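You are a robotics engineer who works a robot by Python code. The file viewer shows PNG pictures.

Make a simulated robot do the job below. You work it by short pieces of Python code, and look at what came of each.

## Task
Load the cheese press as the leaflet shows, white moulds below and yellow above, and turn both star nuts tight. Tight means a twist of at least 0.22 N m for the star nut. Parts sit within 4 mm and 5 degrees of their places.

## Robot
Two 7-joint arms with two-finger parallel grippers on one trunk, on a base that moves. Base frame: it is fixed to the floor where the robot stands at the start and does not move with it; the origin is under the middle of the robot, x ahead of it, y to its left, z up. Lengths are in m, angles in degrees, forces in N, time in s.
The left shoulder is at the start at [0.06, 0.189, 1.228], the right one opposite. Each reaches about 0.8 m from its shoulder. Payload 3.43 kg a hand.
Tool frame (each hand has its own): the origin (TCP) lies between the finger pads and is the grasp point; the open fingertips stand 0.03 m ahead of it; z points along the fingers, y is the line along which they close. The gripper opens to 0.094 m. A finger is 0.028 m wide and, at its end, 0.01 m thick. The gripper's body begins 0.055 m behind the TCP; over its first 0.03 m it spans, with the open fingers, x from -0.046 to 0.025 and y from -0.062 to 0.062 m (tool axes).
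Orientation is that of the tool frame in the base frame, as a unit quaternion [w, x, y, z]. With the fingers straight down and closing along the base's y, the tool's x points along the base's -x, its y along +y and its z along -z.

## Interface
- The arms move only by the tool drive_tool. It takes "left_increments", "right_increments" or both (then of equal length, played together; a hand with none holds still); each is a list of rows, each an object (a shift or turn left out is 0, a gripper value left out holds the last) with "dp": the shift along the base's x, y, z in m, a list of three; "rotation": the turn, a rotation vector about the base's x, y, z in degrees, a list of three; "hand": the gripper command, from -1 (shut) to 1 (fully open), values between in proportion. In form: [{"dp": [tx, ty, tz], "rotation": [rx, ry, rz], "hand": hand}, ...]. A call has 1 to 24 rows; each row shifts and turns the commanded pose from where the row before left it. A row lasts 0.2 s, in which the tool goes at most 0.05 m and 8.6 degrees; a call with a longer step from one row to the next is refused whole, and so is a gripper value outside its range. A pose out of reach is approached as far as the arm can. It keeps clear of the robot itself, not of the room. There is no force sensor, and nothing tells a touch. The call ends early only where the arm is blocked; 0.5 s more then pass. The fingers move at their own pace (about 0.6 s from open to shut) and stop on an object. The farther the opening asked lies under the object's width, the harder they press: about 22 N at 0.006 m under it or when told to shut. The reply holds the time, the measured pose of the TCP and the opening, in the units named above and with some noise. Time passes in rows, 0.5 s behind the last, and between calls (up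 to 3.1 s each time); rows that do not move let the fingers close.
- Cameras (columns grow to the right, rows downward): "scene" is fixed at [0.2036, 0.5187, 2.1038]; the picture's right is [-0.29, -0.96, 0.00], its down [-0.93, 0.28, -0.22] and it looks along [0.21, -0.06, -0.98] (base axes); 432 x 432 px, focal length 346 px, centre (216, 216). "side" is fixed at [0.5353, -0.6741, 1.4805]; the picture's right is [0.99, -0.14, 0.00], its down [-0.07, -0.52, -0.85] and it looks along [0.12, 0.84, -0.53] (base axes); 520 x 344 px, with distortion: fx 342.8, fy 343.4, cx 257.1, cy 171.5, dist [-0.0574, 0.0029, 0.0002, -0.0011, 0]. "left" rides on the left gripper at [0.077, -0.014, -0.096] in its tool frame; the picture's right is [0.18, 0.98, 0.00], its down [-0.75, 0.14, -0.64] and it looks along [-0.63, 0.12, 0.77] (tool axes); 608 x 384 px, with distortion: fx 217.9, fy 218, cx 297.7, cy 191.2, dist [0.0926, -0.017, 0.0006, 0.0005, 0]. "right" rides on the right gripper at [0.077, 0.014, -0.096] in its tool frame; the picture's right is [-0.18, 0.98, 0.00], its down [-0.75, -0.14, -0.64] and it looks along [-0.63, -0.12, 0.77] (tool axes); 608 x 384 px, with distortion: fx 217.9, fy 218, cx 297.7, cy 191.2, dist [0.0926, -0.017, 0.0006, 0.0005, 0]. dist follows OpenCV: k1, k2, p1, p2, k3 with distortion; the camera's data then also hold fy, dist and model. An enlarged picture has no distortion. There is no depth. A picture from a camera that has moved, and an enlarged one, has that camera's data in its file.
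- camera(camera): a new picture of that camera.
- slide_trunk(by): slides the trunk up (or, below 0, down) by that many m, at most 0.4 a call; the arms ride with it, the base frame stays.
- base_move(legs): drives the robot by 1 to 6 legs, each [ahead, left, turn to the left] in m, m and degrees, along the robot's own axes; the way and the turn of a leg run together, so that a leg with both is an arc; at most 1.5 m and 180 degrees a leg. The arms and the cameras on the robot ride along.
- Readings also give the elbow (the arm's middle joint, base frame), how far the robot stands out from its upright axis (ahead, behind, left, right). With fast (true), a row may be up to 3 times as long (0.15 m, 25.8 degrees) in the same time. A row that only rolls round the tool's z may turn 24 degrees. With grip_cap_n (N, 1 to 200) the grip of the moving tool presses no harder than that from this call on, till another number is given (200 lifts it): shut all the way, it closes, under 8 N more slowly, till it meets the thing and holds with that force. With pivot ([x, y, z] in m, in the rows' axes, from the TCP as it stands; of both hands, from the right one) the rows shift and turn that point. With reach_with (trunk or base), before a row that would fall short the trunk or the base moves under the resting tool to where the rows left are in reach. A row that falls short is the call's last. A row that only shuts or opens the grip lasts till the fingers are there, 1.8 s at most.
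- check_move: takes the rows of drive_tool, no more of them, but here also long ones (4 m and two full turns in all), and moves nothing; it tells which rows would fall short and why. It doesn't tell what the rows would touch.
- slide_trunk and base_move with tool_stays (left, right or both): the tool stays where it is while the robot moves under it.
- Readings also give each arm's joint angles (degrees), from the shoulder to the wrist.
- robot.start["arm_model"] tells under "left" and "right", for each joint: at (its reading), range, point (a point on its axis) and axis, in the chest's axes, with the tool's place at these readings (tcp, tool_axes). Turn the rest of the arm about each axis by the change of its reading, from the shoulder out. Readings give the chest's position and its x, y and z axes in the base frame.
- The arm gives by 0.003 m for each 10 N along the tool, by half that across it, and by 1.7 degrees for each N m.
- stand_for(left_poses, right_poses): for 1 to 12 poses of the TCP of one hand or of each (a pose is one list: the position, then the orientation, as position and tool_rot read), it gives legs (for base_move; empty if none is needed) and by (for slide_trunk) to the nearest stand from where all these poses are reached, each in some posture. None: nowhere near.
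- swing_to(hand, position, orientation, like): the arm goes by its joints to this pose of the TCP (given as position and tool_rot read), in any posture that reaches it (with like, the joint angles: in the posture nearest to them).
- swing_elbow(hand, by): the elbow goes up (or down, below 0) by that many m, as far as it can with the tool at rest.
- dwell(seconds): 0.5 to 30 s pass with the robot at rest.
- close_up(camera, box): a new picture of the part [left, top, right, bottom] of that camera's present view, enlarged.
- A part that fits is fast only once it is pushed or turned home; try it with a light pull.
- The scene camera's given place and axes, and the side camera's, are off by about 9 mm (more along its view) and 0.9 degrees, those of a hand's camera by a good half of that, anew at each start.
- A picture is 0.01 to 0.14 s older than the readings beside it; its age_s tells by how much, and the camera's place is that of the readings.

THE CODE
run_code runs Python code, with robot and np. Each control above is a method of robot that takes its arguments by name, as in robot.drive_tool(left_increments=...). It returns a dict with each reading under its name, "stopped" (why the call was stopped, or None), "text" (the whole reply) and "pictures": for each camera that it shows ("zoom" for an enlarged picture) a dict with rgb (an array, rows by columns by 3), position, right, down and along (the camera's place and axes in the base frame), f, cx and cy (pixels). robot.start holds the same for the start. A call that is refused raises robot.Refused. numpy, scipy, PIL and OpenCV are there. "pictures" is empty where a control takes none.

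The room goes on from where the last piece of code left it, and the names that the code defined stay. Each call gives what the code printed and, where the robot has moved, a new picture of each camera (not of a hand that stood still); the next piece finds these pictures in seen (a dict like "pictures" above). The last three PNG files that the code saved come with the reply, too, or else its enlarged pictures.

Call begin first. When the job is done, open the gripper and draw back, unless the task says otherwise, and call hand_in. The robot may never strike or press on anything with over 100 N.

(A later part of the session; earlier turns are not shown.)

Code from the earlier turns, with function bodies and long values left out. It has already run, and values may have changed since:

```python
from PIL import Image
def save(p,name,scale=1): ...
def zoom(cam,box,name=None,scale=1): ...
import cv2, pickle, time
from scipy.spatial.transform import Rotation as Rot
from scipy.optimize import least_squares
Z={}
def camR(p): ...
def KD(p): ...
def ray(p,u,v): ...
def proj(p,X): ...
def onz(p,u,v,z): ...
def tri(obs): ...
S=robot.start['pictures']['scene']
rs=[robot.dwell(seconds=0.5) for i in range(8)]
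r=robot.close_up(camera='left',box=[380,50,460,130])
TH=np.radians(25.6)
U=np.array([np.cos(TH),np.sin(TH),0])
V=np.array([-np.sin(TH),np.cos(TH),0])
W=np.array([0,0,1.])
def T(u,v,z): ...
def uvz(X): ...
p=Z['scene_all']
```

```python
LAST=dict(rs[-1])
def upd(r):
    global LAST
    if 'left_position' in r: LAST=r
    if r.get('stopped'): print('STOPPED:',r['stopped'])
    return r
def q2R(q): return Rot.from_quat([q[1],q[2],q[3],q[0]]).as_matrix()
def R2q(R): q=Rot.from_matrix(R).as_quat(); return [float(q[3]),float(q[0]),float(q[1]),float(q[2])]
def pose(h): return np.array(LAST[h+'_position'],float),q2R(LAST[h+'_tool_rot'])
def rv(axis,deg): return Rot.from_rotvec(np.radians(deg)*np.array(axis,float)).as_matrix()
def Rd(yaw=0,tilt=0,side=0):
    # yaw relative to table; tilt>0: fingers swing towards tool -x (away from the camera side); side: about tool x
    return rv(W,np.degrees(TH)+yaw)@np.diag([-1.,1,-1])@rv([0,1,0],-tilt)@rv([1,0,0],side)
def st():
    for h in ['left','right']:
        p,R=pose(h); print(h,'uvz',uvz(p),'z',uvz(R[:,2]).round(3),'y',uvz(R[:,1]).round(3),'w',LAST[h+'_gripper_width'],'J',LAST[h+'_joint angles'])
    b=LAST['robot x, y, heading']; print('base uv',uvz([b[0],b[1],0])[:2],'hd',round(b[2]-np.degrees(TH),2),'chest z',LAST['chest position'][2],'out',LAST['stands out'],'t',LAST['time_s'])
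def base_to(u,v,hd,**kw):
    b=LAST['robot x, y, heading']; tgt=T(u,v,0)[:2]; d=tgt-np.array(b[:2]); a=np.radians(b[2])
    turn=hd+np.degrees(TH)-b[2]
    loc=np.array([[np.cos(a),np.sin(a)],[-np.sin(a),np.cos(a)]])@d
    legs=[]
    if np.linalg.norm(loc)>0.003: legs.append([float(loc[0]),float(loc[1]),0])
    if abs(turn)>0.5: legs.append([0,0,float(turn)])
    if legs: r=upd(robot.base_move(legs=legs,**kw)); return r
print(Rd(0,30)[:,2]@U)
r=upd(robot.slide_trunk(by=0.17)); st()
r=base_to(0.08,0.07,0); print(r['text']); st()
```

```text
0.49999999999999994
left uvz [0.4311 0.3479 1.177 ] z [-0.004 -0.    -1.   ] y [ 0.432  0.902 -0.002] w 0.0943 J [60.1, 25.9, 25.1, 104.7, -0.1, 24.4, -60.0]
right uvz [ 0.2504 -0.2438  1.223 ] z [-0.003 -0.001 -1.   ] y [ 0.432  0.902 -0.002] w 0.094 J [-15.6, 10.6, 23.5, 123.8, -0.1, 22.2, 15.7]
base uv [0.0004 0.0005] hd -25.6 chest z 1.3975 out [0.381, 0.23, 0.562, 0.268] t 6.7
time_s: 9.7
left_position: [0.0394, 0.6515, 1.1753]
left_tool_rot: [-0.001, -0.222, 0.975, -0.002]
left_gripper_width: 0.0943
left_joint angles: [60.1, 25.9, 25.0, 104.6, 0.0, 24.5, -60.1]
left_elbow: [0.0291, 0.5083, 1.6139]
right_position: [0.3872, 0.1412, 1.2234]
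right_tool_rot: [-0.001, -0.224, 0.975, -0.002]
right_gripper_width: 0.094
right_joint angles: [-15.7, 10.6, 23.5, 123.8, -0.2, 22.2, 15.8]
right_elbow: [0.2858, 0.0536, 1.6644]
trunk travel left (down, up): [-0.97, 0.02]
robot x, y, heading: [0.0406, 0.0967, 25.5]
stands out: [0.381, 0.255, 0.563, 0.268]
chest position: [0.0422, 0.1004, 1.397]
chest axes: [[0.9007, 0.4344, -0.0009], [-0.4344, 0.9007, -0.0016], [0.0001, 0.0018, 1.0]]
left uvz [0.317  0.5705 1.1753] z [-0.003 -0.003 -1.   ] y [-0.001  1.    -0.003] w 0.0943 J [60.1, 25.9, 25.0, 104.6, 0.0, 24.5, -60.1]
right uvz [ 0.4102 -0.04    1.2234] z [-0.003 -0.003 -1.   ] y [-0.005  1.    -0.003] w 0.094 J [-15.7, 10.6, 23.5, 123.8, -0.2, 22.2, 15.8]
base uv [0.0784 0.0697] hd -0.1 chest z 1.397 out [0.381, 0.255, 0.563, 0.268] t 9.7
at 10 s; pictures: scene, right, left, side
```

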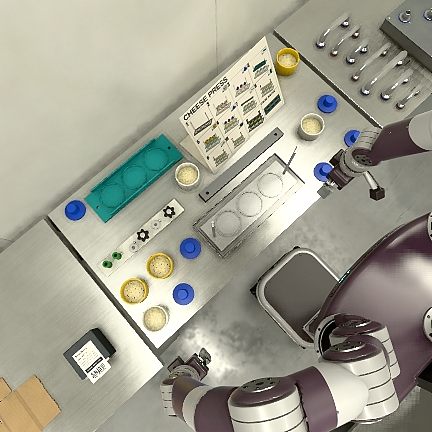

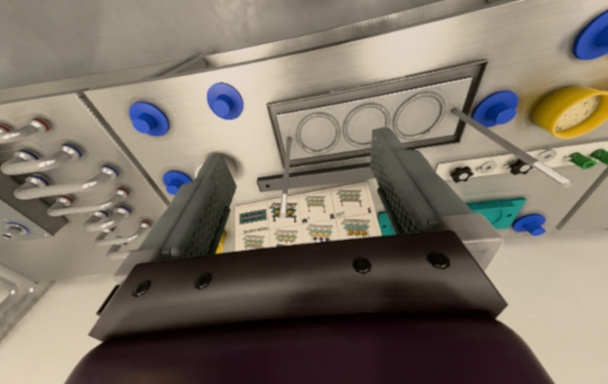

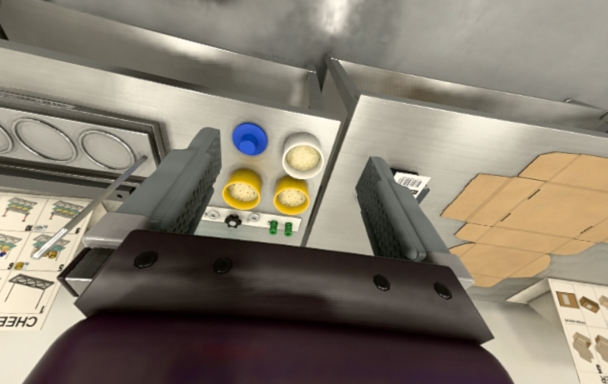

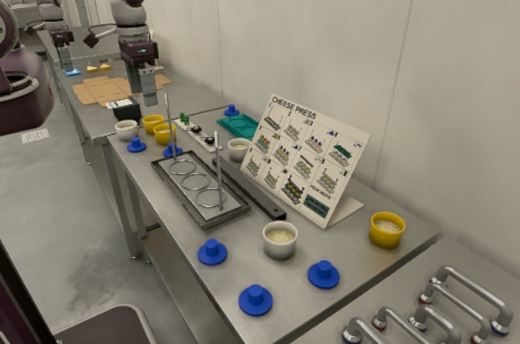

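```python
from scipy import ndimage as ndi
CAL={c:np.zeros(6) for c in ['scene','side','left','right']}   # [dpos in cam axes, rotvec in cam axes]
def cal(p,c=None):
    c=CAL[p['cam']] if c is None else c
    R0=np.array(p.get('R0',camR(p))); o0=np.array(p.get('o0',p['position']),float)
    u_,s_,vt=np.linalg.svd(R0); R0=u_@vt
    q=dict(p); q['R0']=R0;q['o0']=o0
    R=R0@Rot.from_rotvec(c[3:]).as_matrix()
    q['position']=o0+R0@c[:3]; q['right'],q['down'],q['along']=R.T
    return q
def pic(cam):
    p=dict(robot.camera(camera=cam)['pictures'][cam]); p['cam']=cam; return cal(p)
def zpic(cam,box):
    p=dict(robot.close_up(camera=cam,box=[float(b) for b in box])['pictures']['zoom']); p['cam']=cam; return cal(p)
def view(cam,X,half=0.04,full=None,maxz=6):
    f=full if full is not None else pic(cam)
    H,Wd=f['rgb'].shape[:2]; X=np.array(X,float)
    d=(X-f['position'])@f['along']
    if d<0.02: return None
    xn=np.array([(X-f['position'])@f['right'],(X-f['position'])@f['down']])/d
    if np.linalg.norm(xn)>1.5: return None
    uv=proj(f,X)
    if not(3<uv[0]<Wd-3 and 3<uv[1]<H-3): return None
    hp=max(half*f['f']/d*np.sqrt(1+xn@xn),H/2/maxz)
    box=[max(0,uv[0]-hp),max(0,uv[1]-hp),min(Wd,uv[0]+hp),min(H,uv[1]+hp)]
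    return zpic(cam,np.round(box))
def sample(p,X):
    sh=X.shape[:-1]; X=X.reshape(-1,3); K,D=KD(p)
    Xc=(X-p['position'])@camR(p); x=Xc[:,0]/Xc[:,2]; y=Xc[:,1]/Xc[:,2]
    if np.any(D):
        r2=x*x+y*y; k=1+D[0]*r2+D[1]*r2*r2
        x,y=x*k+2*D[2]*x*y+D[3]*(r2+2*x*x),y*k+D[2]*(r2+2*y*y)+2*D[3]*x*y
    mx=(K[0,0]*x+K[0,2]-0.5).reshape(sh).astype(np.float32); my=(K[1,1]*y+K[1,2]-0.5).reshape(sh).astype(np.float32)
    return cv2.remap(np.ascontiguousarray(p['rgb']),mx,my,cv2.INTER_CUBIC,borderMode=cv2.BORDER_REPLICATE)
def ortho(p,C,half=0.03,n=300,ex=None,ey=None):
    ex=-V if ex is None else ex; ey=-U if ey is None else ey
    g=(np.arange(n)+0.5-n/2)*2*half/n
    X=np.array(C)+g[None,:,None]*ex+g[:,None,None]*ey
    return sample(p,X)
def chan(im,c):
    im=im.astype(np.float32)
    if c=='gray': return im.mean(-1)
    if c=='blue': return im[...,2]-0.5*(im[...,0]+im[...,1])
    if c=='yellow': return 0.5*(im[...,0]+im[...,1])-im[...,2]
    if c=='teal': return 0.5*(im[...,1]+im[...,2])-im[...,0]
    if c=='green': return im[...,1]-0.5*(im[...,0]+im[...,2])
    if c=='red': return im[...,0]
def circle(p,C,r,pol=1,c='gray',search=0.01,band=0.0012,fixr=False,arc=None,draw=None,N=90):
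    # pol=+1: inside higher than outside; 0: either. returns centre (on plane z=C[2]), r, rms, inlier share
    C=np.array(C,float); half=r+search+band*2+0.002; n=320; res=2*half/n
    im=ortho(p,C,half,n); g=ndi.gaussian_filter(chan(im,c),max(0.8,0.00012/res))
    an=np.linspace(0,2*np.pi,N,endpoint=False) if arc is None else np.radians(np.linspace(arc[0],arc[1],N))
    dirs=np.c_[-np.sin(an),-np.cos(an)]  # angle from +U towards +V ; image x=-V,y=-U
    cen=np.array([n/2-.5,n/2-.5]); rp=r/res
    if search>0:
        gs=ndi.gaussian_filter(g,max(1,0.0004/res)); gy,gx=np.gradient(gs)
        s=int(search/res); o=np.arange(-s,s+1); sc=np.zeros((len(o),len(o)))
        for d in dirs:
            x=int(round(cen[0]+rp*d[0]));y=int(round(cen[1]+rp*d[1]))
            v=-(gx[y-s:y+s+1,x-s:x+s+1]*d[0]+gy[y-s:y+s+1,x-s:x+s+1]*d[1])
            v=v*pol if pol else abs(v); sc+=np.sign(v)*np.sqrt(abs(v))
        iy,ix=np.unravel_index(sc.argmax(),sc.shape); cen=cen+[o[ix],o[iy]]
    for it in range(2):
        t=np.arange(-band/res,band/res+.01,0.25)
        P=cen+(rp+t)[None,:,None]*dirs[:,None,:]
        pr=ndi.map_coordinates(g,[P[...,1],P[...,0]],order=3,mode='nearest'); dg=-np.gradient(pr,axis=1); dg=dg*pol if pol else abs(dg)
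        k=dg.argmax(1); w=dg.max(1); E=P[np.arange(len(k)),k]; ok=(k>0)&(k<len(t)-1)&(w>0.25*np.median(w))
        if ok.sum()<8: return None
        f=lambda x: np.linalg.norm(E[ok]-x[:2],axis=1)-(rp if fixr else x[2])
        s_=least_squares(f,np.r_[cen,rp],loss='cauchy',f_scale=0.00012/res); cen=s_.x[:2]; rp=rp if fixr else s_.x[2]
    e=f(s_.x)*res; inl=abs(e)<0.0003
    X=C-V*(cen[0]+.5-n/2)*res-U*(cen[1]+.5-n/2)*res
    if draw is not None:
        im=im.copy()
        for q in E[ok]: cv2.circle(im,(int(q[0]),int(q[1])),1,(255,0,0),-1)
        cv2.drawMarker(im,(int(cen[0]),int(cen[1])),(0,255,0),cv2.MARKER_CROSS,9); draw.append(im)
    return X,rp*res,float(np.sqrt(np.mean(e[inl]**2))) if inl.any() else 1,inl.sum()/N
def sheet(ims,name,cols=4,size=None):
    if size: ims=[cv2.resize(i,(size,int(size*i.shape[0]/i.shape[1])),interpolation=cv2.INTER_AREA if size<i.shape[1] else cv2.INTER_CUBIC) for i in ims]
    h=max(i.shape[0] for i in ims);w=max(i.shape[1] for i in ims);cols=min(cols,len(ims));rows=(len(ims)+cols-1)//cols
    o=np.zeros((rows*h,cols*w,3),np.uint8)
    for k,i in enumerate(ims): o[k//cols*h:k//cols*h+i.shape[0],k%cols*w:k%cols*w+i.shape[1]]=i
    Image.fromarray(o).save(name)
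FEAT=dict(nut1=[T(.7426,.3106,.85),.0085,1,'gray'],nut2=[T(.7412,.4402,.85),.0085,1,'gray'],
 bh1=[np.array([.56,.4428,.841]),.0062,-1,'gray'],bh2=[np.array([.7098,.1177,.841]),.0062,-1,'gray'],
 ph1=[T(.9432,.4968,.83),.006,-1,'teal'],ph2=[T(.9427,.1413,.83),.006,-1,'teal'])
t0=time.time();dr=[]
for cam in ['scene','side']:
    f=pic(cam)
    for n,(C,r,pol,c) in FEAT.items():
        p=view(cam,C,0.03,f); o=circle(p,C,r,pol,c,search=0.025,draw=dr)
        print(cam,n,o and (uvz(o[0]),np.round(o[1:],5)))
sheet(dr,'a.png',6,200);print(time.time()-t0)
```

```text
scene nut1 (array([0.7428, 0.311 , 0.85  ]), array([0.0089, 0.0001, 1.    ]))
scene nut2 (array([0.741 , 0.4403, 0.85  ]), array([0.0089, 0.0001, 1.    ]))
scene bh1 (array([0.7014, 0.1557, 0.841 ]), array([0.0066, 0.0001, 1.    ]))
scene bh2 (array([ 0.6976, -0.2039,  0.841 ]), array([0.0066, 0.0001, 0.9444]))
scene ph1 (array([0.9418, 0.4972, 0.83  ]), array([0.0064, 0.0001, 1.    ]))
scene ph2 (array([0.9425, 0.1409, 0.83  ]), array([0.0064, 0.0001, 1.    ]))
side nut1 (array([0.7301, 0.3208, 0.85  ]), array([0.009 , 0.0001, 0.7556]))
side nut2 (array([0.7276, 0.4499, 0.85  ]), array([0.0092, 0.0001, 0.7111]))
side bh1 (array([0.7037, 0.1762, 0.841 ]), array([0.0065, 0.0001, 0.3778]))
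side bh2 (array([ 0.6847, -0.1994,  0.841 ]), array([0.0063, 0.0001, 0.9667]))
side ph1 (array([0.9239, 0.4963, 0.83  ]), array([0.0059, 0.0001, 0.6222]))
side ph2 (array([0.9381, 0.1191, 0.83  ]), array([0.005 , 0.0001, 0.3556]))
7.2985217571258545
at 10 s; pictures: a.png
```

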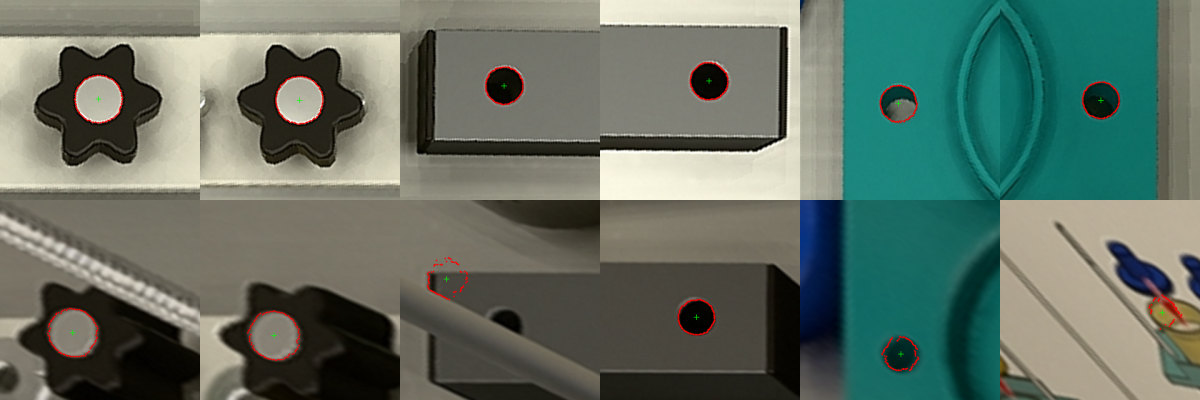

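```python
CMD={}
def sync(hs=('left','right')):
    for h in hs: CMD[h]=pose(h)
sync()
def mkrows(p0,R0,p1,R1,step,rstep,ease=True):
    dp=np.array(p1)-p0; dr=np.degrees(Rot.from_matrix(R1@R0.T).as_rotvec())
    n=int(max(1,np.ceil(np.linalg.norm(dp)/step-1e-6),np.ceil(np.linalg.norm(dr)/rstep-1e-6)))
    w=np.ones(n)
    if ease and n>=2: w=np.r_[0.35,np.ones(n-1),0.45,0.2]
    w=w/w.sum()
    return [dict(dp=(dp*a).tolist(),rotation=(dr*a).tolist()) for a in w]
def err(h):
    p,R=pose(h); return uvz(p-CMD[h][0])*1000, uvz(np.degrees(Rot.from_matrix(R@CMD[h][1].T).as_rotvec()))
class Short(Exception): pass
def chk(h,wps):
    p,R=CMD[h]; rows=[]
    for p1,R1 in wps:
        R1=R if R1 is None else R1
        rows.append(dict(dp=(np.array(p1)-p).tolist(),rotation=np.degrees(Rot.from_matrix(R1@R.T).as_rotvec()).tolist())); p,R=np.array(p1),R1
    return robot.check_move(**{h+'_increments':rows})
def play(h,rows,**kw):
    for i in range(0,len(rows),24):
        ch=rows[i:i+24]; r=upd(robot.drive_tool(**{h+'_increments':ch},**kw))
        p,R=CMD[h]
        for w in ch: p=p+np.array(w.get('dp',[0,0,0])); R=Rot.from_rotvec(np.radians(w.get('rotation',[0,0,0]))).as_matrix()@R
        CMD[h]=(p,R)
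        if r['stopped']:
            print(r['text'][:400]); sync([h]); raise Short(r['stopped'])
    return r
def goto(h,p=None,R=None,step=0.035,rstep=7,hand=None,**kw):
    p0,R0=CMD[h]; p=p0 if p is None else np.array(p,float); R=R0 if R is None else R
    rows=mkrows(p0,R0,p,R,step,rstep)
    if hand is not None: rows[0]['hand']=hand
    return play(h,rows,**kw)
r=chk('left',[(T(.5,.45,1.16),Rd(0))]); print(r)
r=chk('left',[(T(.95,.45,1.16),Rd(0))]); print(r)
r=goto('left',T(.5,.45,1.16),Rd(0)); print(r['text']); print(err('left'), r['pictures'].keys())
p=view('side',pose('right')[0]+W*0.08,0.15); save(p,'a.png',2)
```

```text
{'stopped': None, 'text': 'every row is in reach', 'every row is in reach': '', 'pictures': {}}
{'stopped': None, 'text': 'left hand would fall short: row 1 (row 1: joint 6 at its end (1 is at the shoulder); short by 0.329 m and 0.0 degrees; no clear posture reaches the last pose from here; it does with the base 0.3 m ahead and 0.0 to the left; with reach_with the robot looks for a place from which the rows are in reach)', 'left hand would fall short': 'row 1 (row 1: joint 6 at its end (1 is at the shoulder); short by 0.329 m and 0.0 degrees; no clear posture reaches the last pose from here; it does with the base 0.3 m ahead and 0.0 to the left; with reach_with the robot looks for a place from which the rows are in reach)', 'pictures': {}}
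time_s: 12.4
left_position: [0.2564, 0.6208, 1.1618]
left_tool_rot: [0.001, -0.223, 0.975, 0.001]
left_gripper_width: 0.0943
left_joint angles: [27.7, 34.4, 22.5, 93.7, 0.0, 29.0, -27.7]
left_elbow: [0.158, 0.4892, 1.585]
right_position: [0.389, 0.1408, 1.2244]
right_tool_rot: [-0.001, -0.222, 0.975, -0.001]
right_gripper_width: 0.094
right_joint angles: [-15.7, 10.5, 23.5, 123.9, -0.2, 22.2, 15.9]
right_elbow: [0.2866, 0.0469, 1.6639]
left joints allow a turn about the tool's z of: [140.0, -200.0]
trunk travel left (down, up): [-0.97, 0.02]
robot x, y, heading: [0.0406, 0.0967, 25.5]
stands out: [0.474, 0.255, 0.44, 0.269]
chest position: [0.0442, 0.0993, 1.3979]
chest axes: [[0.9008, 0.4343, -0.0014], [-0.4343, 0.9008, -0.0008], [0.0009, 0.0014, 1.0]]
(array([-0.5313, -0.9292,  1.8   ]), array([ 0.0863, -0.1371,  0.166 ])) dict_keys([])
at 12 s; pictures: scene, left, side, a.png
```

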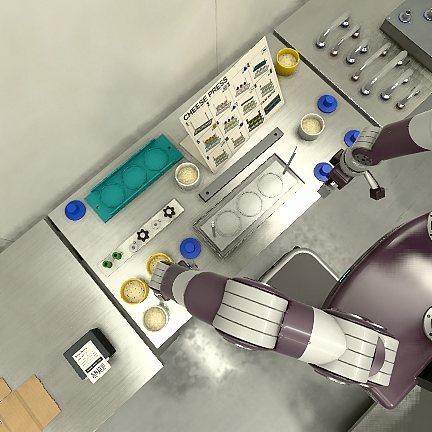

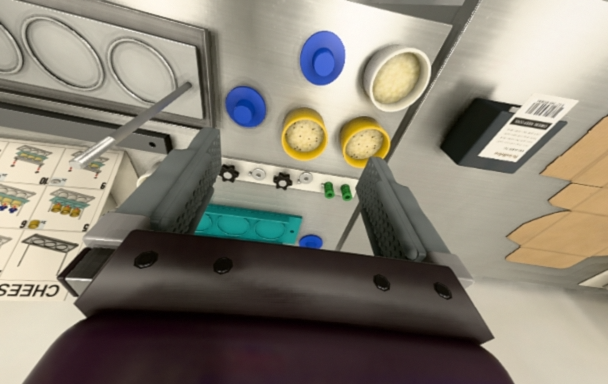

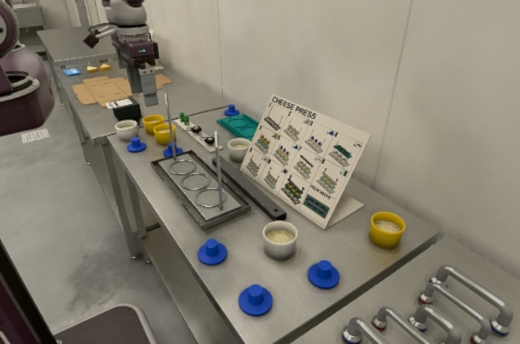

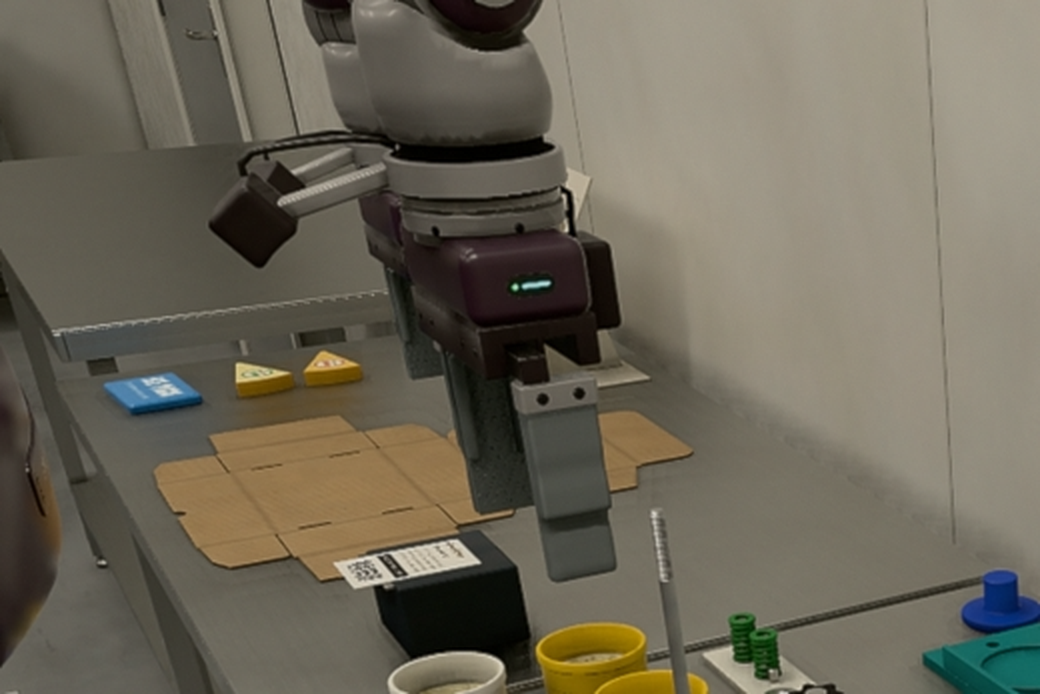

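```python
def campose_nom(h,p,R):
    o=np.array([0.077,-0.014 if h=='left' else 0.014,-0.096]); return p+R@o
p0=view('left',FEAT['nut2'][0],0.03)
ref={k:p0[k] for k in ['position','right','down','along']}
for i in range(9):
    if i<3: r=play('left',[dict(dp=[0,0,0])])
    elif i<6: r=play('left',[dict(dp=[0,0,0.005]),dict(dp=[0,0,-0.005])])
    else:
        play('left',[dict(dp=[0.02,0.0,0.0])]);r=play('left',[dict(dp=[-0.02,0,0])])
    p=view('left',FEAT['nut2'][0],0.03)
    q=dict(p);q.update(ref)
    o=circle(q,*FEAT['nut2'],search=0.02)
    e=err('left')
    print(i,e[0].round(2),e[1].round(2),'cam',(uvz(p['position']-campose_nom('left',*CMD['left']))*1000).round(2),'fix',uvz(o[0])*1000,r['left_joint angles'],r['chest position'])
```

```text
0 [-0.57 -1.02  1.7 ] [ 0.09 -0.14  0.17] cam [-0.87 -2.54  0.7 ] fix [743.0607 458.248  850.    ] [27.7, 34.4, 22.5, 93.7, 0.1, 29.0, -27.7] [0.0442, 0.0993, 1.3979]
1 [-0.53 -0.93  1.7 ] [ 0.09 -0.14  0.17] cam [-0.83 -2.45  0.7 ] fix [743.1593 458.2266 850.    ] [27.7, 34.4, 22.5, 93.7, 0.1, 29.1, -27.7] [0.0442, 0.0994, 1.3979]
2 [-0.57 -1.02  1.7 ] [ 0.09 -0.14  0.17] cam [-0.87 -2.54  0.8 ] fix [743.1523 458.2329 850.    ] [27.7, 34.4, 22.5, 93.7, 0.1, 29.1, -27.7] [0.0442, 0.0993, 1.3979]
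3 [ 0.19 -1.5   1.5 ] [ 0.09 -0.14  0.17] cam [-1.33 -2.11  0.9 ] fix [743.9599 457.8713 850.    ] [27.7, 34.5, 22.5, 93.7, 0.1, 29.0, -27.8] [0.0443, 0.0996, 1.3979]
4 [ 0.6 -1.8  1.9] [ 0.09 -0.14  0.17] cam [-1.01 -2.37  1.3 ] fix [743.1153 458.0654 850.    ] [27.7, 34.4, 22.5, 93.6, 0.1, 29.1, -27.7] [0.0443, 0.0996, 1.3979]
5 [-0.03 -1.73  1.9 ] [ 0.09 -0.14  0.17] cam [-1.68 -2.38  1.3 ] fix [743.5996 457.9728 850.    ] [27.7, 34.3, 22.6, 93.7, 0.1, 29.0, -27.8] [0.0443, 0.0995, 1.3979]
6 [ 1.67 -1.43  3.6 ] [-0.03 -0.11  0.17] cam [-1.13 -3.09  2.4 ] fix [741.0421 458.0973 850.    ] [27.6, 34.3, 22.5, 93.4, 0.1, 29.4, -27.7] [0.044, 0.0993, 1.3979]
7 [-1.21 -0.27  3.4 ] [-0.03 -0.11  0.17] cam [-2.71 -2.22  2.9 ] fix [742.0474 457.3374 850.    ] [27.8, 34.2, 22.7, 93.5, 0.1, 29.3, -27.9] [0.044, 0.0993, 1.3979]
8 [-1.67  0.39  2.3 ] [-0.05 -0.22  0.17] cam [-2.44 -2.12  2.1 ] fix [743.0255 457.7081 850.    ] [27.8, 34.1, 23.0, 93.6, 0.2, 29.0, -28.0] [0.0424, 0.0998, 1.3968]
at 20 s; pictures: scene, side, 077_zoom.png, 081_zoom.png, 085_zoom.png
```

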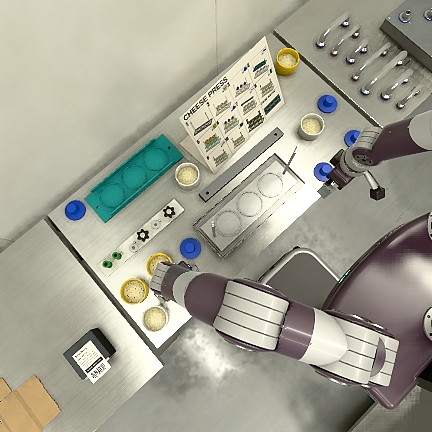

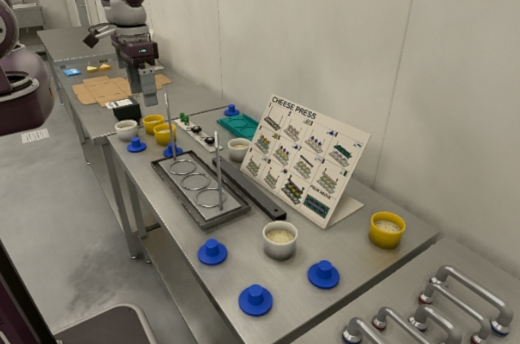

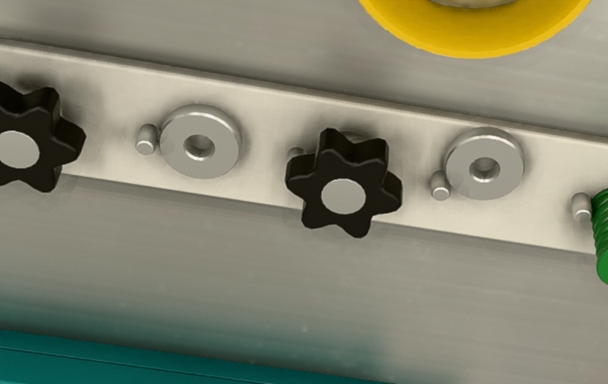

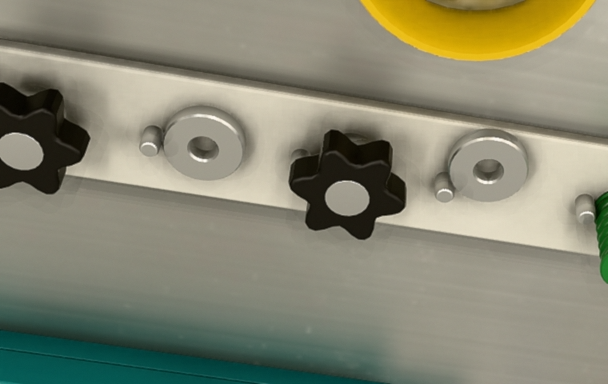

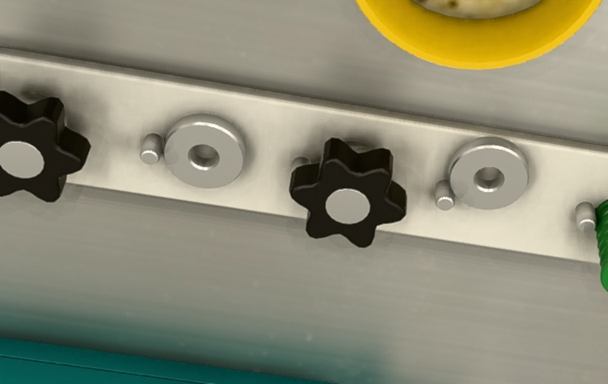

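```python
def blank():
    Image.fromarray(np.zeros((8,8,3),np.uint8)).save('a.png')
out=[]
for i in range(8):
    d=[[0.02,0,0],[0,0.02,0],[0,0,0.02],[0.0,0,0.001]][i%4]
    play('left',[dict(dp=d)]);r=play('left',[dict(dp=(-np.array(d)).tolist())])
    p=view('left',FEAT['nut2'][0],0.03)
    o=circle(p,*FEAT['nut2'],search=0.02)
    e=err('left'); tp,tR=pose('left')
    print(i,e[0].round(2),e[1].round(2),'cam',(uvz(p['position']-campose_nom('left',*CMD['left']))*1000).round(2),'feat',(uvz(o[0])*1000).round(2),'cam in tool',(tR.T@(p['position']-tp)*1000).round(2),np.degrees(Rot.from_matrix(tR.T@camR(p)).as_rotvec()).round(2))
blank()
```

```text
0 [-1.24 -1.48  0.8 ] [-0.03 -0.11  0.17] cam [-1.45 -2.6   0.8 ] feat [742.63 458.   850.  ] cam in tool [ 77.07 -14.94 -96.14] [-33.38 -27.61  75.95]
1 [-0.82  0.32  2.1 ] [ 0.09 -0.14  0.17] cam [-1.19 -2.28  1.3 ] feat [742.56 458.17 850.  ] cam in tool [ 77.19 -16.23 -95.41] [-33.3  -27.6   75.94]
2 [-2.55 -0.29  2.1 ] [ 0.09 -0.14  0.17] cam [-1.77 -2.34  1.2 ] feat [742.75 457.97 850.  ] cam in tool [ 76.03 -15.68 -95.31] [-33.25 -27.61  75.93]
3 [-0.91  0.14  1.1 ] [ 0.09 -0.14  0.17] cam [-0.39 -2.    1.8 ] feat [744.53 457.78 850.  ] cam in tool [ 76.3  -15.77 -96.91] [-33.24 -27.67  75.98]
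4 [ 1.08 -0.81  1.4 ] [ 0.06 -0.25  0.17] cam [-0.79 -2.14  0.9 ] feat [742.44 457.58 850.  ] cam in tool [ 78.49 -15.   -95.86] [-33.21 -27.59  75.95]
5 [-0.41 -0.44  1.4 ] [ 0.17 -0.27  0.17] cam [-2.25 -2.88  1.1 ] feat [741.44 457.33 850.  ] cam in tool [ 78.43 -15.93 -96.13] [-33.16 -27.53  76.02]
6 [-1.24 -1.48 -0.3 ] [ 0.09 -0.14  0.17] cam [-1.64 -2.29  0.9 ] feat [741.58 458.54 850.  ] cam in tool [ 77.21 -14.44 -97.41] [-33.15 -27.55  75.93]
7 [-0.92 -1.96  2.1 ] [ 0.17 -0.27  0.17] cam [-0.99 -3.26  3.  ] feat [743.67 457.42 850.  ] cam in tool [ 76.66 -14.78 -97.31] [-32.99 -27.59  75.98]
at 32 s; pictures: scene, side, a.png
```

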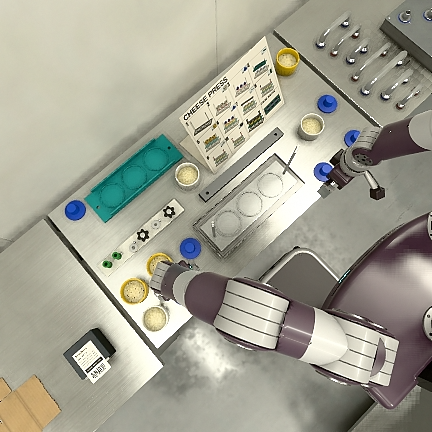

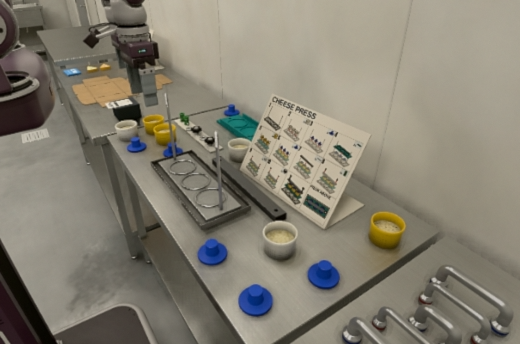

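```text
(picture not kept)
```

```python
def boxpts(x0,x1,y0,y1,z0,z1,s=0.007):
    g=[np.linspace(a,b,max(2,int(np.ceil((b-a)/s))+1)) for a,b in [(x0,x1),(y0,y1),(z0,z1)]]
    P=np.stack(np.meshgrid(*g,indexing='ij'),-1); m=np.zeros(P.shape[:3],bool); m[[0,-1]]=1;m[:,[0,-1]]=1;m[:,:,[0,-1]]=1
    return P[m]
def handpts(h,w=0.094):
    sy=-0.014 if h=='left' else 0.014
    P=[boxpts(-.014,.014,w/2,w/2+.01,0,.03,.004),boxpts(-.014,.014,-w/2-.01,-w/2,0,.03,.004),boxpts(-.014,.014,w/2,w/2+.016,-.055,0),boxpts(-.014,.014,-w/2-.016,-w/2,-.055,0),
       boxpts(-.046,.025,-.062,.062,-.11,-.055),boxpts(.065,.11,sy-.022,sy+.022,-.135,-.085),boxpts(.03,.08,sy-.01,sy+.01,-.145,-.11)]
    a=np.linspace(0,2*np.pi,36,endpoint=False)
    for z in np.arange(-.26,-.105,.01): P.append(np.c_[.046*np.cos(a),.046*np.sin(a),z+0*a])
    return np.vstack(P)
TZ=0.82
OBS={'rod1':('cyl',T(.557,.252,0),.005,TZ,1.10),'rod2':('cyl',T(.557,-.107,0),.005,TZ,1.10),
 'leaf':('quad',T(.745,.077,TZ),T(.774,-.339,TZ),T(.89,.095,1.08))}
for n,(u,v) in dict(w1=(.4834,.5887),w2=(.7964,.1699),w3=(.6211,-.3172),y1=(.6017,.5854),y2=(.6089,.4615),y3=(.888,-.4489)).items(): OBS[n]=('cyl',T(u,v,0),.046,TZ,.888)
for n,(u,v) in dict(f1=(.4842,.4697),f2=(.5906,.3426),f3=(.9872,.5661),f4=(.6522,-.4489),f5=(.4706,-.4153),f6=(.4586,-.2313)).items(): OBS[n]=('cyl',T(u,v,0),.038,TZ,.858)
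def dist(P,o):
    if o[0]=='cyl':
        dr=np.linalg.norm(P[:,:2]-o[1][:2],axis=1)-o[2]; dz=np.maximum(P[:,2]-o[4],o[3]-P[:,2])
        return (np.hypot(np.maximum(dr,0),np.maximum(dz,0))+np.minimum(np.maximum(dr,dz),0)).min()
    if o[0]=='quad':
        e1=o[2]-o[1];l1=np.linalg.norm(e1);e1=e1/l1;e2=o[3]-o[1];e2=e2-e1*(e2@e1);l2=np.linalg.norm(e2);e2=e2/l2
        Q=P-o[1];a=np.clip(Q@e1,0,l1);b=np.clip(Q@e2,0,l2)
        return np.linalg.norm(Q-a[:,None]*e1-b[:,None]*e2,axis=1).min()
    if o[0]=='box':  # uvz lo, hi
        Q=np.c_[P@U,P@V,P[:,2]]; d=np.maximum(np.array(o[1])-Q,Q-np.array(o[2]))
        return (np.linalg.norm(np.maximum(d,0),axis=1)+np.minimum(d.max(1),0)).min()
OBS['table']=('box',(.40,-1.5,.7),(1.05,1.6,TZ)); OBS['wall']=('box',(1.06,-2,0),(1.5,2,3))
def clear(h,wps,w=0.094,skip=(),start=None,extra=None,top=3):
    P=handpts(h,w); 
    if extra is not None: P=np.vstack([P,extra])
    p0,R0=CMD[h] if start is None else start; best={}
    oh='right' if h=='left' else 'left'; op,oR=CMD[oh]
    from scipy.spatial import cKDTree
    kd=cKDTree(handpts(oh)@oR.T+op)
    for p1,R1 in wps:
        R1=R0 if R1 is None else R1; p1=np.array(p1); r=Rot.from_matrix(R1@R0.T).as_rotvec()
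        n=int(max(2,np.linalg.norm(p1-p0)/0.01,np.degrees(np.linalg.norm(r))/4))
        for t in np.linspace(0,1,n+1):
            Q=P@(Rot.from_rotvec(r*t).as_matrix()@R0).T+p0+(p1-p0)*t
            for k,o in OBS.items():
                if k not in skip: best[k]=min(best.get(k,9),dist(Q,o))
            best['hand']=min(best.get('hand',9),kd.query(Q[::7])[0].min())
        p0,R0=p1,R1
    return [(k,round(float(v),4)) for k,v in sorted(best.items(),key=lambda kv:kv[1])[:top]]
def safe(h,p=None,R=None,margin=0.02,w=0.094,skip=(),extra=None,**kw):
    p=CMD[h][0] if p is None else p; R=CMD[h][1] if R is None else R
    c=clear(h,[(p,R)],w,skip,extra=extra)
    if c[0][1]<margin: raise Short('too close %s'%c)
    r=chk(h,[(p,R)])
    if 'every row' not in r['text']: raise Short(r['text'])
    return goto(h,p,R,**kw)
OBSV=[]; DR=[]
def collect(cam,search=0.02):
    f=pic(cam); got={}
    for n,(C,r,pol,c) in FEAT.items():
        p=view(cam,C,0.03,f)
        if p is None: continue
        d=[]; o=circle(p,C,r,pol,c,search=search,draw=d)
        if o and o[3]>0.8 and abs(o[1]-r)<0.0009:
            x=(o[0]-p['position'])@camR(p); got[n]=x[:2]/x[2]; DR.append(d[0])
    OBSV.append(dict(cam=cam,o0=f['o0'],R0=f['R0'],obs=got,tcp=pose(cam) if cam in CMD else None,cmd=CMD.get(cam)))
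    return list(got)
FEAT['nut1'][1]=FEAT['nut2'][1]=.0089
for k in ['bh1','bh2','ph1','ph2']: FEAT[k][1]=.0065
print(collect('scene'),collect('side',0.025))
goto('left',T(.5,.45,1.20))
base_to(0.125,0.12,0); upd(robot.slide_trunk(by=-0.06)); sync(); st()
for q in [(.60,.45,1.14,0,0,0),(.66,.45,1.0,0,0,0),(.69,.42,.98,0,20,0),(.68,.46,1.0,-45,0,0),(.70,.48,1.0,-90,0,0),(.68,.46,1.05,-60,15,15)]:
    try:
        safe('left',T(*q[:3]),Rd(*q[3:])); print(q,collect('left'),err('left')[0].round(1))
    except Short as e: print(q,e)
sheet(DR,'a.png',10,120)
```

```text
['nut1', 'nut2', 'bh1', 'bh2', 'ph1', 'ph2'] ['bh2']
left uvz [0.5456 0.4987 1.1423] z [ 0.003  0.003 -1.   ] y [-0.003  1.     0.003] w 0.0943 J [27.6, 29.1, 21.7, 94.4, 0.1, 34.5, -27.7]
right uvz [0.4572 0.0085 1.1636] z [-0.002 -0.002 -1.   ] y [-0.003  1.    -0.002] w 0.094 J [-15.7, 10.5, 23.5, 123.8, -0.2, 22.2, 15.8]
base uv [0.1248 0.1213] hd -0.2 chest z 1.3371 out [0.474, 0.26, 0.44, 0.269] t 35.5
(0.6, 0.45, 1.14, 0, 0, 0) ['nut2'] [ 0.5 -1.6 -0.8]
(0.66, 0.45, 1.0, 0, 0, 0) ['nut2'] [ 1.7  0.1 -0.5]
(0.69, 0.42, 0.98, 0, 20, 0) ['nut1', 'nut2', 'ph1'] [ 0.4 -1.4 -0.8]
(0.68, 0.46, 1.0, -45, 0, 0) ['nut2'] [ 0.6  1.7 -0.2]
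(0.7, 0.48, 1.0, -90, 0, 0) [] [ 1.7 -0.1 -1.2]
(0.68, 0.46, 1.05, -60, 15, 15) left hand would fall short: row 1 (row 1: joint 6 at its end (1 is at the shoulder); short by 0.04 m and 25.0 degrees; another posture of the arm reaches the last pose; with reach_with the robot looks for a place from which the rows are in reach)
at 45 s; pictures: scene, right, left, side, a.png
```

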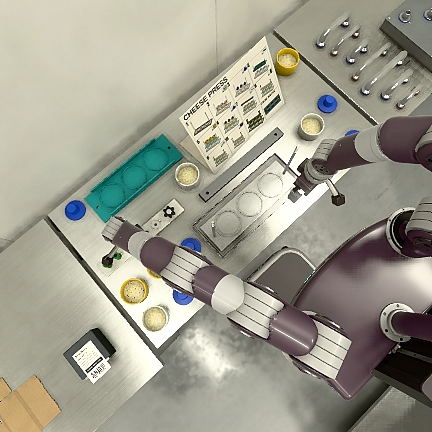

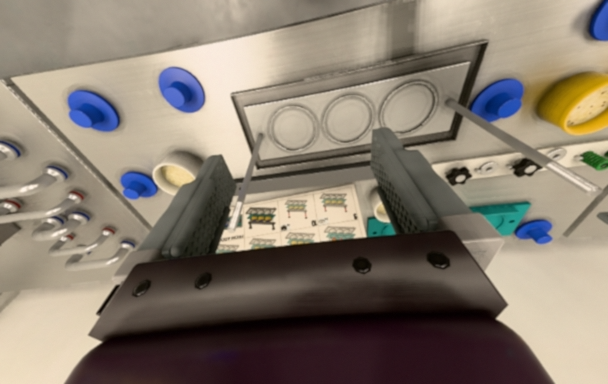

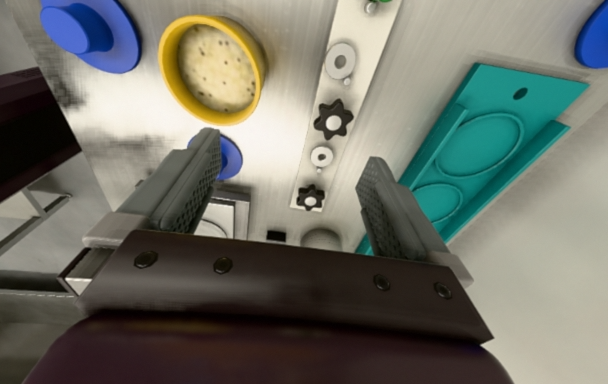

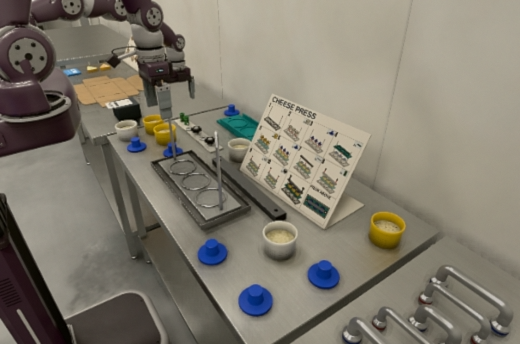

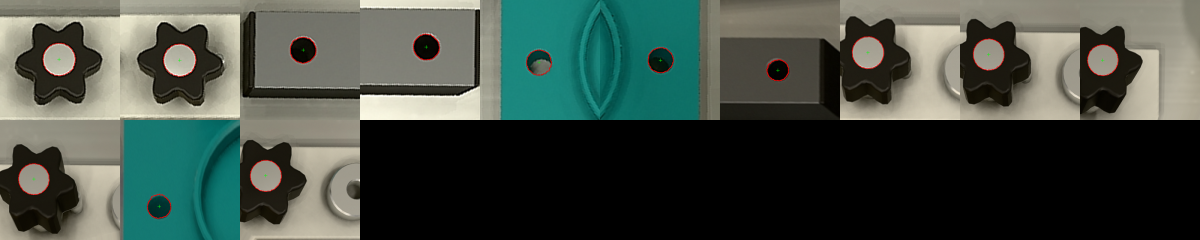

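```python
for k in FEAT: FEAT[k][0]=FEAT[k][0]+V*0.016
for k,o in list(OBS.items()):
    if o[0]=='cyl': OBS[k]=('cyl',o[1]+V*0.016,*o[2:])
DR=[]
print(collect('left',0.025))
for q in [(.70,.46,.96,-90,0,0),(.68,.44,1.0,0,0,0),(.68,.42,1.0,45,0,0),(.70,.42,1.0,90,0,0),(.70,.42,1.16,90,0,0),(.66,.36,1.16,0,0,0),(.68,.30,1.17,0,25,0),(.72,.40,1.02,0,35,0),(.66,.40,1.16,-60,0,0),(.62,.22,1.17,-30,0,0)]:
    try:
        safe('left',T(*q[:3]),Rd(*q[3:])); print(q,collect('left',0.025),err('left')[0].round(1))
    except Short as e: print(q,e)
sheet(DR,'a.png',10,120)
```

```text
['nut1', 'nut2']
(0.7, 0.46, 0.96, -90, 0, 0) ['nut1', 'nut2', 'ph1'] [0.9 0.7 0.2]
(0.68, 0.44, 1.0, 0, 0, 0) ['nut2', 'bh1', 'ph1'] [ 0.1 -1.8 -0.7]
(0.68, 0.42, 1.0, 45, 0, 0) ['nut1', 'nut2', 'ph1'] [ 0.6 -0.   0.1]
(0.7, 0.42, 1.0, 90, 0, 0) ['nut2', 'ph1'] [ 1.4 -1.   0.9]
(0.7, 0.42, 1.16, 90, 0, 0) ['nut2', 'ph1'] [ 0.8 -1.8 -0.9]
(0.66, 0.36, 1.16, 0, 0, 0) ['nut1', 'nut2', 'bh1', 'ph1'] [-0.2 -1.4  0.3]
(0.68, 0.3, 1.17, 0, 25, 0) ['nut1', 'nut2', 'ph1', 'ph2'] [ 1.3 -1.7 -1.8]
(0.72, 0.4, 1.02, 0, 35, 0) ['nut2', 'ph1', 'ph2'] [ 0.8 -0.7 -1.1]
(0.66, 0.4, 1.16, -60, 0, 0) ['nut1', 'nut2', 'bh1', 'ph2'] [-0.8 -1.2  0.2]
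(0.62, 0.22, 1.17, -30, 0, 0) ['nut1', 'nut2', 'bh1', 'bh2', 'ph1', 'ph2'] [-1.7 -1.6  0.6]
at 68 s; pictures: scene, left, side, a.png
```

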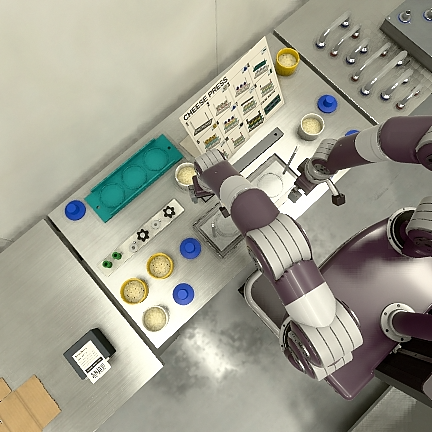

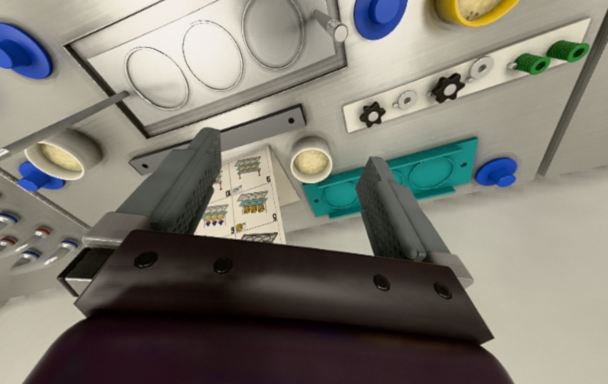

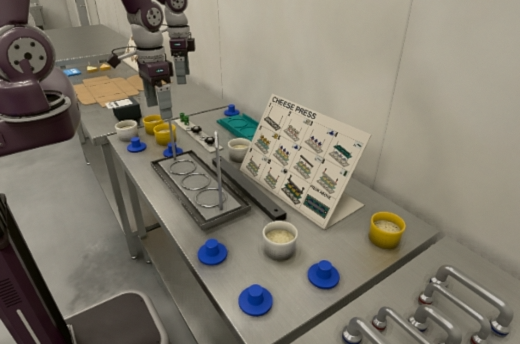

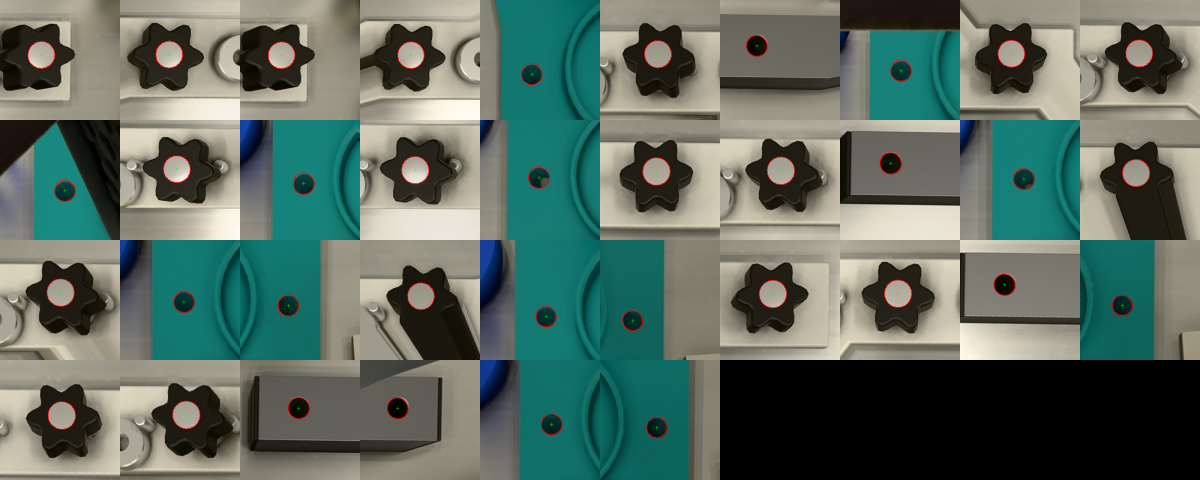

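```python
def BA(verbose=True):
    names=sorted({n for v in OBSV for n in v['obs']}); cams=['scene','side','left','right']
    views=[v for v in OBSV if v['obs']]; hv=[i for i,v in enumerate(views) if v['cam'] in ('left','right')]
    x0=np.r_[np.concatenate([CAL[c] for c in cams]),np.concatenate([FEAT[n][0] for n in names]),np.zeros(6*len(hv))]
    def f(x,detail=False):
        C={c:x[6*i:6*i+6] for i,c in enumerate(cams)}; X={n:x[24+3*i:27+3*i] for i,n in enumerate(names)}; N=x[24+3*len(names):].reshape(-1,6)
        res=[];det=[]
        for i,v in enumerate(views):
            c=C[v['cam']]; R=v['R0']@Rot.from_rotvec(c[3:]).as_matrix(); o=v['o0']+v['R0']@c[:3]
            if i in hv: nz=N[hv.index(i)]; o=o+nz[:3]; R=Rot.from_rotvec(nz[3:]).as_matrix()@R
            for n,xy in v['obs'].items():
                Y=(X[n]-o)@R; e=(Y[:2]/Y[2]-xy)*Y[2]/np.sqrt(1+xy@xy); res+=list(e/0.00015); det.append((i,v['cam'],n,np.linalg.norm(e)*1000))
        if detail: return det,N
        pri=[C[c]/np.r_[[0.009 if c in('scene','side') else .005]*3,[np.radians(.9 if c in('scene','side') else .5)]*3] for c in cams]
        return np.r_[res,np.concatenate(pri),(N/np.r_[[.0005]*3,[np.radians(.07)]*3]).ravel()]
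    s=least_squares(f,x0,x_scale=0.001,loss='soft_l1',f_scale=3)
    cov=np.linalg.inv(s.jac.T@s.jac); sd=np.sqrt(np.diag(cov))
    for i,c in enumerate(cams):
        CAL[c]=s.x[6*i:6*i+6].copy(); print(c,(CAL[c][:3]*1000).round(2),np.degrees(CAL[c][3:]).round(3),'sd',(sd[6*i:6*i+3]*1000).round(2),np.degrees(sd[6*i+3:6*i+6]).round(3))
    for i,n in enumerate(names):
        FEAT[n][0]=s.x[24+3*i:27+3*i].copy(); print(n,uvz(FEAT[n][0]),(sd[24+3*i:27+3*i]*1000).round(2))
    det,N=f(s.x,True); print('worst',sorted([(round(d[3],2),)+d[:3] for d in det])[-4:],'view noise',(N[:,:3].std(0)*1000).round(2),np.degrees(N[:,3:].std(0)).round(3))
DR=[]
safe('left',T(.45,.55,1.17),Rd(0))
for q in [(.56,.0,1.17,0,0,0),(.60,.08,1.17,0,20,0),(.62,.15,1.17,45,0,0),(.62,.16,1.17,90,0,0),(.64,.05,1.17,-45,0,0),(.66,.02,1.17,-90,0,0),(.60,.22,1.17,20,10,0),(.60,.08,1.17,0,0,0),(.63,.10,1.02,0,0,0),(.65,.14,.95,0,0,0),(.65,.12,.97,45,0,0),(.65,.06,.97,-45,0,0),(.64,.10,1.17,0,0,0)]:
    try:
        safe('right',T(*q[:3]),Rd(*q[3:])); print(q,collect('right',0.025),err('right')[0].round(1))
    except Short as e: print(q,e)
sheet(DR,'a.png',10,120)
BA()
```

```text
(0.56, 0.0, 1.17, 0, 0, 0) ['nut1', 'nut2', 'bh1', 'bh2', 'ph1', 'ph2'] [-0.9 -0.3  0.4]
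(0.6, 0.08, 1.17, 0, 20, 0) ['nut1', 'nut2', 'bh1', 'bh2', 'ph1', 'ph2'] [-0.6 -0.5 -0.1]
(0.62, 0.15, 1.17, 45, 0, 0) ['nut1', 'nut2', 'bh1', 'ph1'] [ 0.3 -0.3 -0.8]
(0.62, 0.16, 1.17, 90, 0, 0) ['nut1', 'nut2', 'bh1', 'ph2'] [-0.2  0.5 -1.3]
(0.64, 0.05, 1.17, -45, 0, 0) ['bh1', 'bh2', 'ph2'] [ 0.3 -0.3 -0.3]
(0.66, 0.02, 1.17, -90, 0, 0) ['bh2'] [ 0.  -0.5  0.3]
(0.6, 0.22, 1.17, 20, 10, 0) ['nut1', 'bh1', 'ph1', 'ph2'] [-1.2  0.8  0.2]
(0.6, 0.08, 1.17, 0, 0, 0) ['nut1', 'nut2', 'bh1', 'bh2', 'ph1', 'ph2'] [-1.1  0.2  0.1]
(0.63, 0.1, 1.02, 0, 0, 0) ['nut1', 'bh1', 'bh2', 'ph1'] [-0.8  0.5 -0.3]
(0.65, 0.14, 0.95, 0, 0, 0) ['nut1', 'bh1', 'ph1'] [ 0.4 -0.4 -0.3]
(0.65, 0.12, 0.97, 45, 0, 0) ['bh1', 'ph2'] [ 0.4  1.4 -0.1]
(0.65, 0.06, 0.97, -45, 0, 0) ['bh1', 'bh2', 'ph2'] [ 0.7  0.8 -0. ]
(0.64, 0.1, 1.17, 0, 0, 0) ['nut1', 'nut2', 'bh1', 'bh2', 'ph1', 'ph2'] [-1.   1.2 -0.5]
scene [ 0.39  2.35 10.17] [-0.351 -0.872  0.027] sd [2.02 2.56 1.25] [0.111 0.085 0.055]
side [ 1.59 -0.57 -0.03] [ 0.105  0.294 -0.039] sd [7.95 7.94 8.98] [0.432 0.439 0.895]
left [ 2.01 -0.61  0.03] [ 0.167  0.046 -0.208] sd [0.28 0.58 0.58] [0.046 0.05  0.049]
right [-0.54 -1.49 -0.85] [ 0.047  0.021 -0.46 ] sd [0.32 0.6  0.62] [0.046 0.046 0.051]
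bh1 [0.7096 0.1749 0.8253] [0.24 0.24 0.83]
bh2 [ 0.7057 -0.1836  0.8246] [0.57 0.5  0.99]
nut1 [0.7498 0.3307 0.8398] [0.21 0.23 0.81]
nut2 [0.7481 0.4602 0.84  ] [0.25 0.25 0.83]
ph1 [0.9531 0.519  0.8134] [0.42 0.47 0.91]
ph2 [0.9524 0.1605 0.8131] [0.38 0.37 0.87]
worst [(np.float64(0.11), 23, 'right', 'ph1'), (np.float64(0.13), 20, 'right', 'ph2'), (np.float64(0.14), 16, 'left', 'ph2'), (np.float64(0.16), 23, 'right', 'bh1')] view noise [0.4  0.42 0.26] [0.042 0.037 0.046]
at 102 s; pictures: scene, right, left, side, a.png
```

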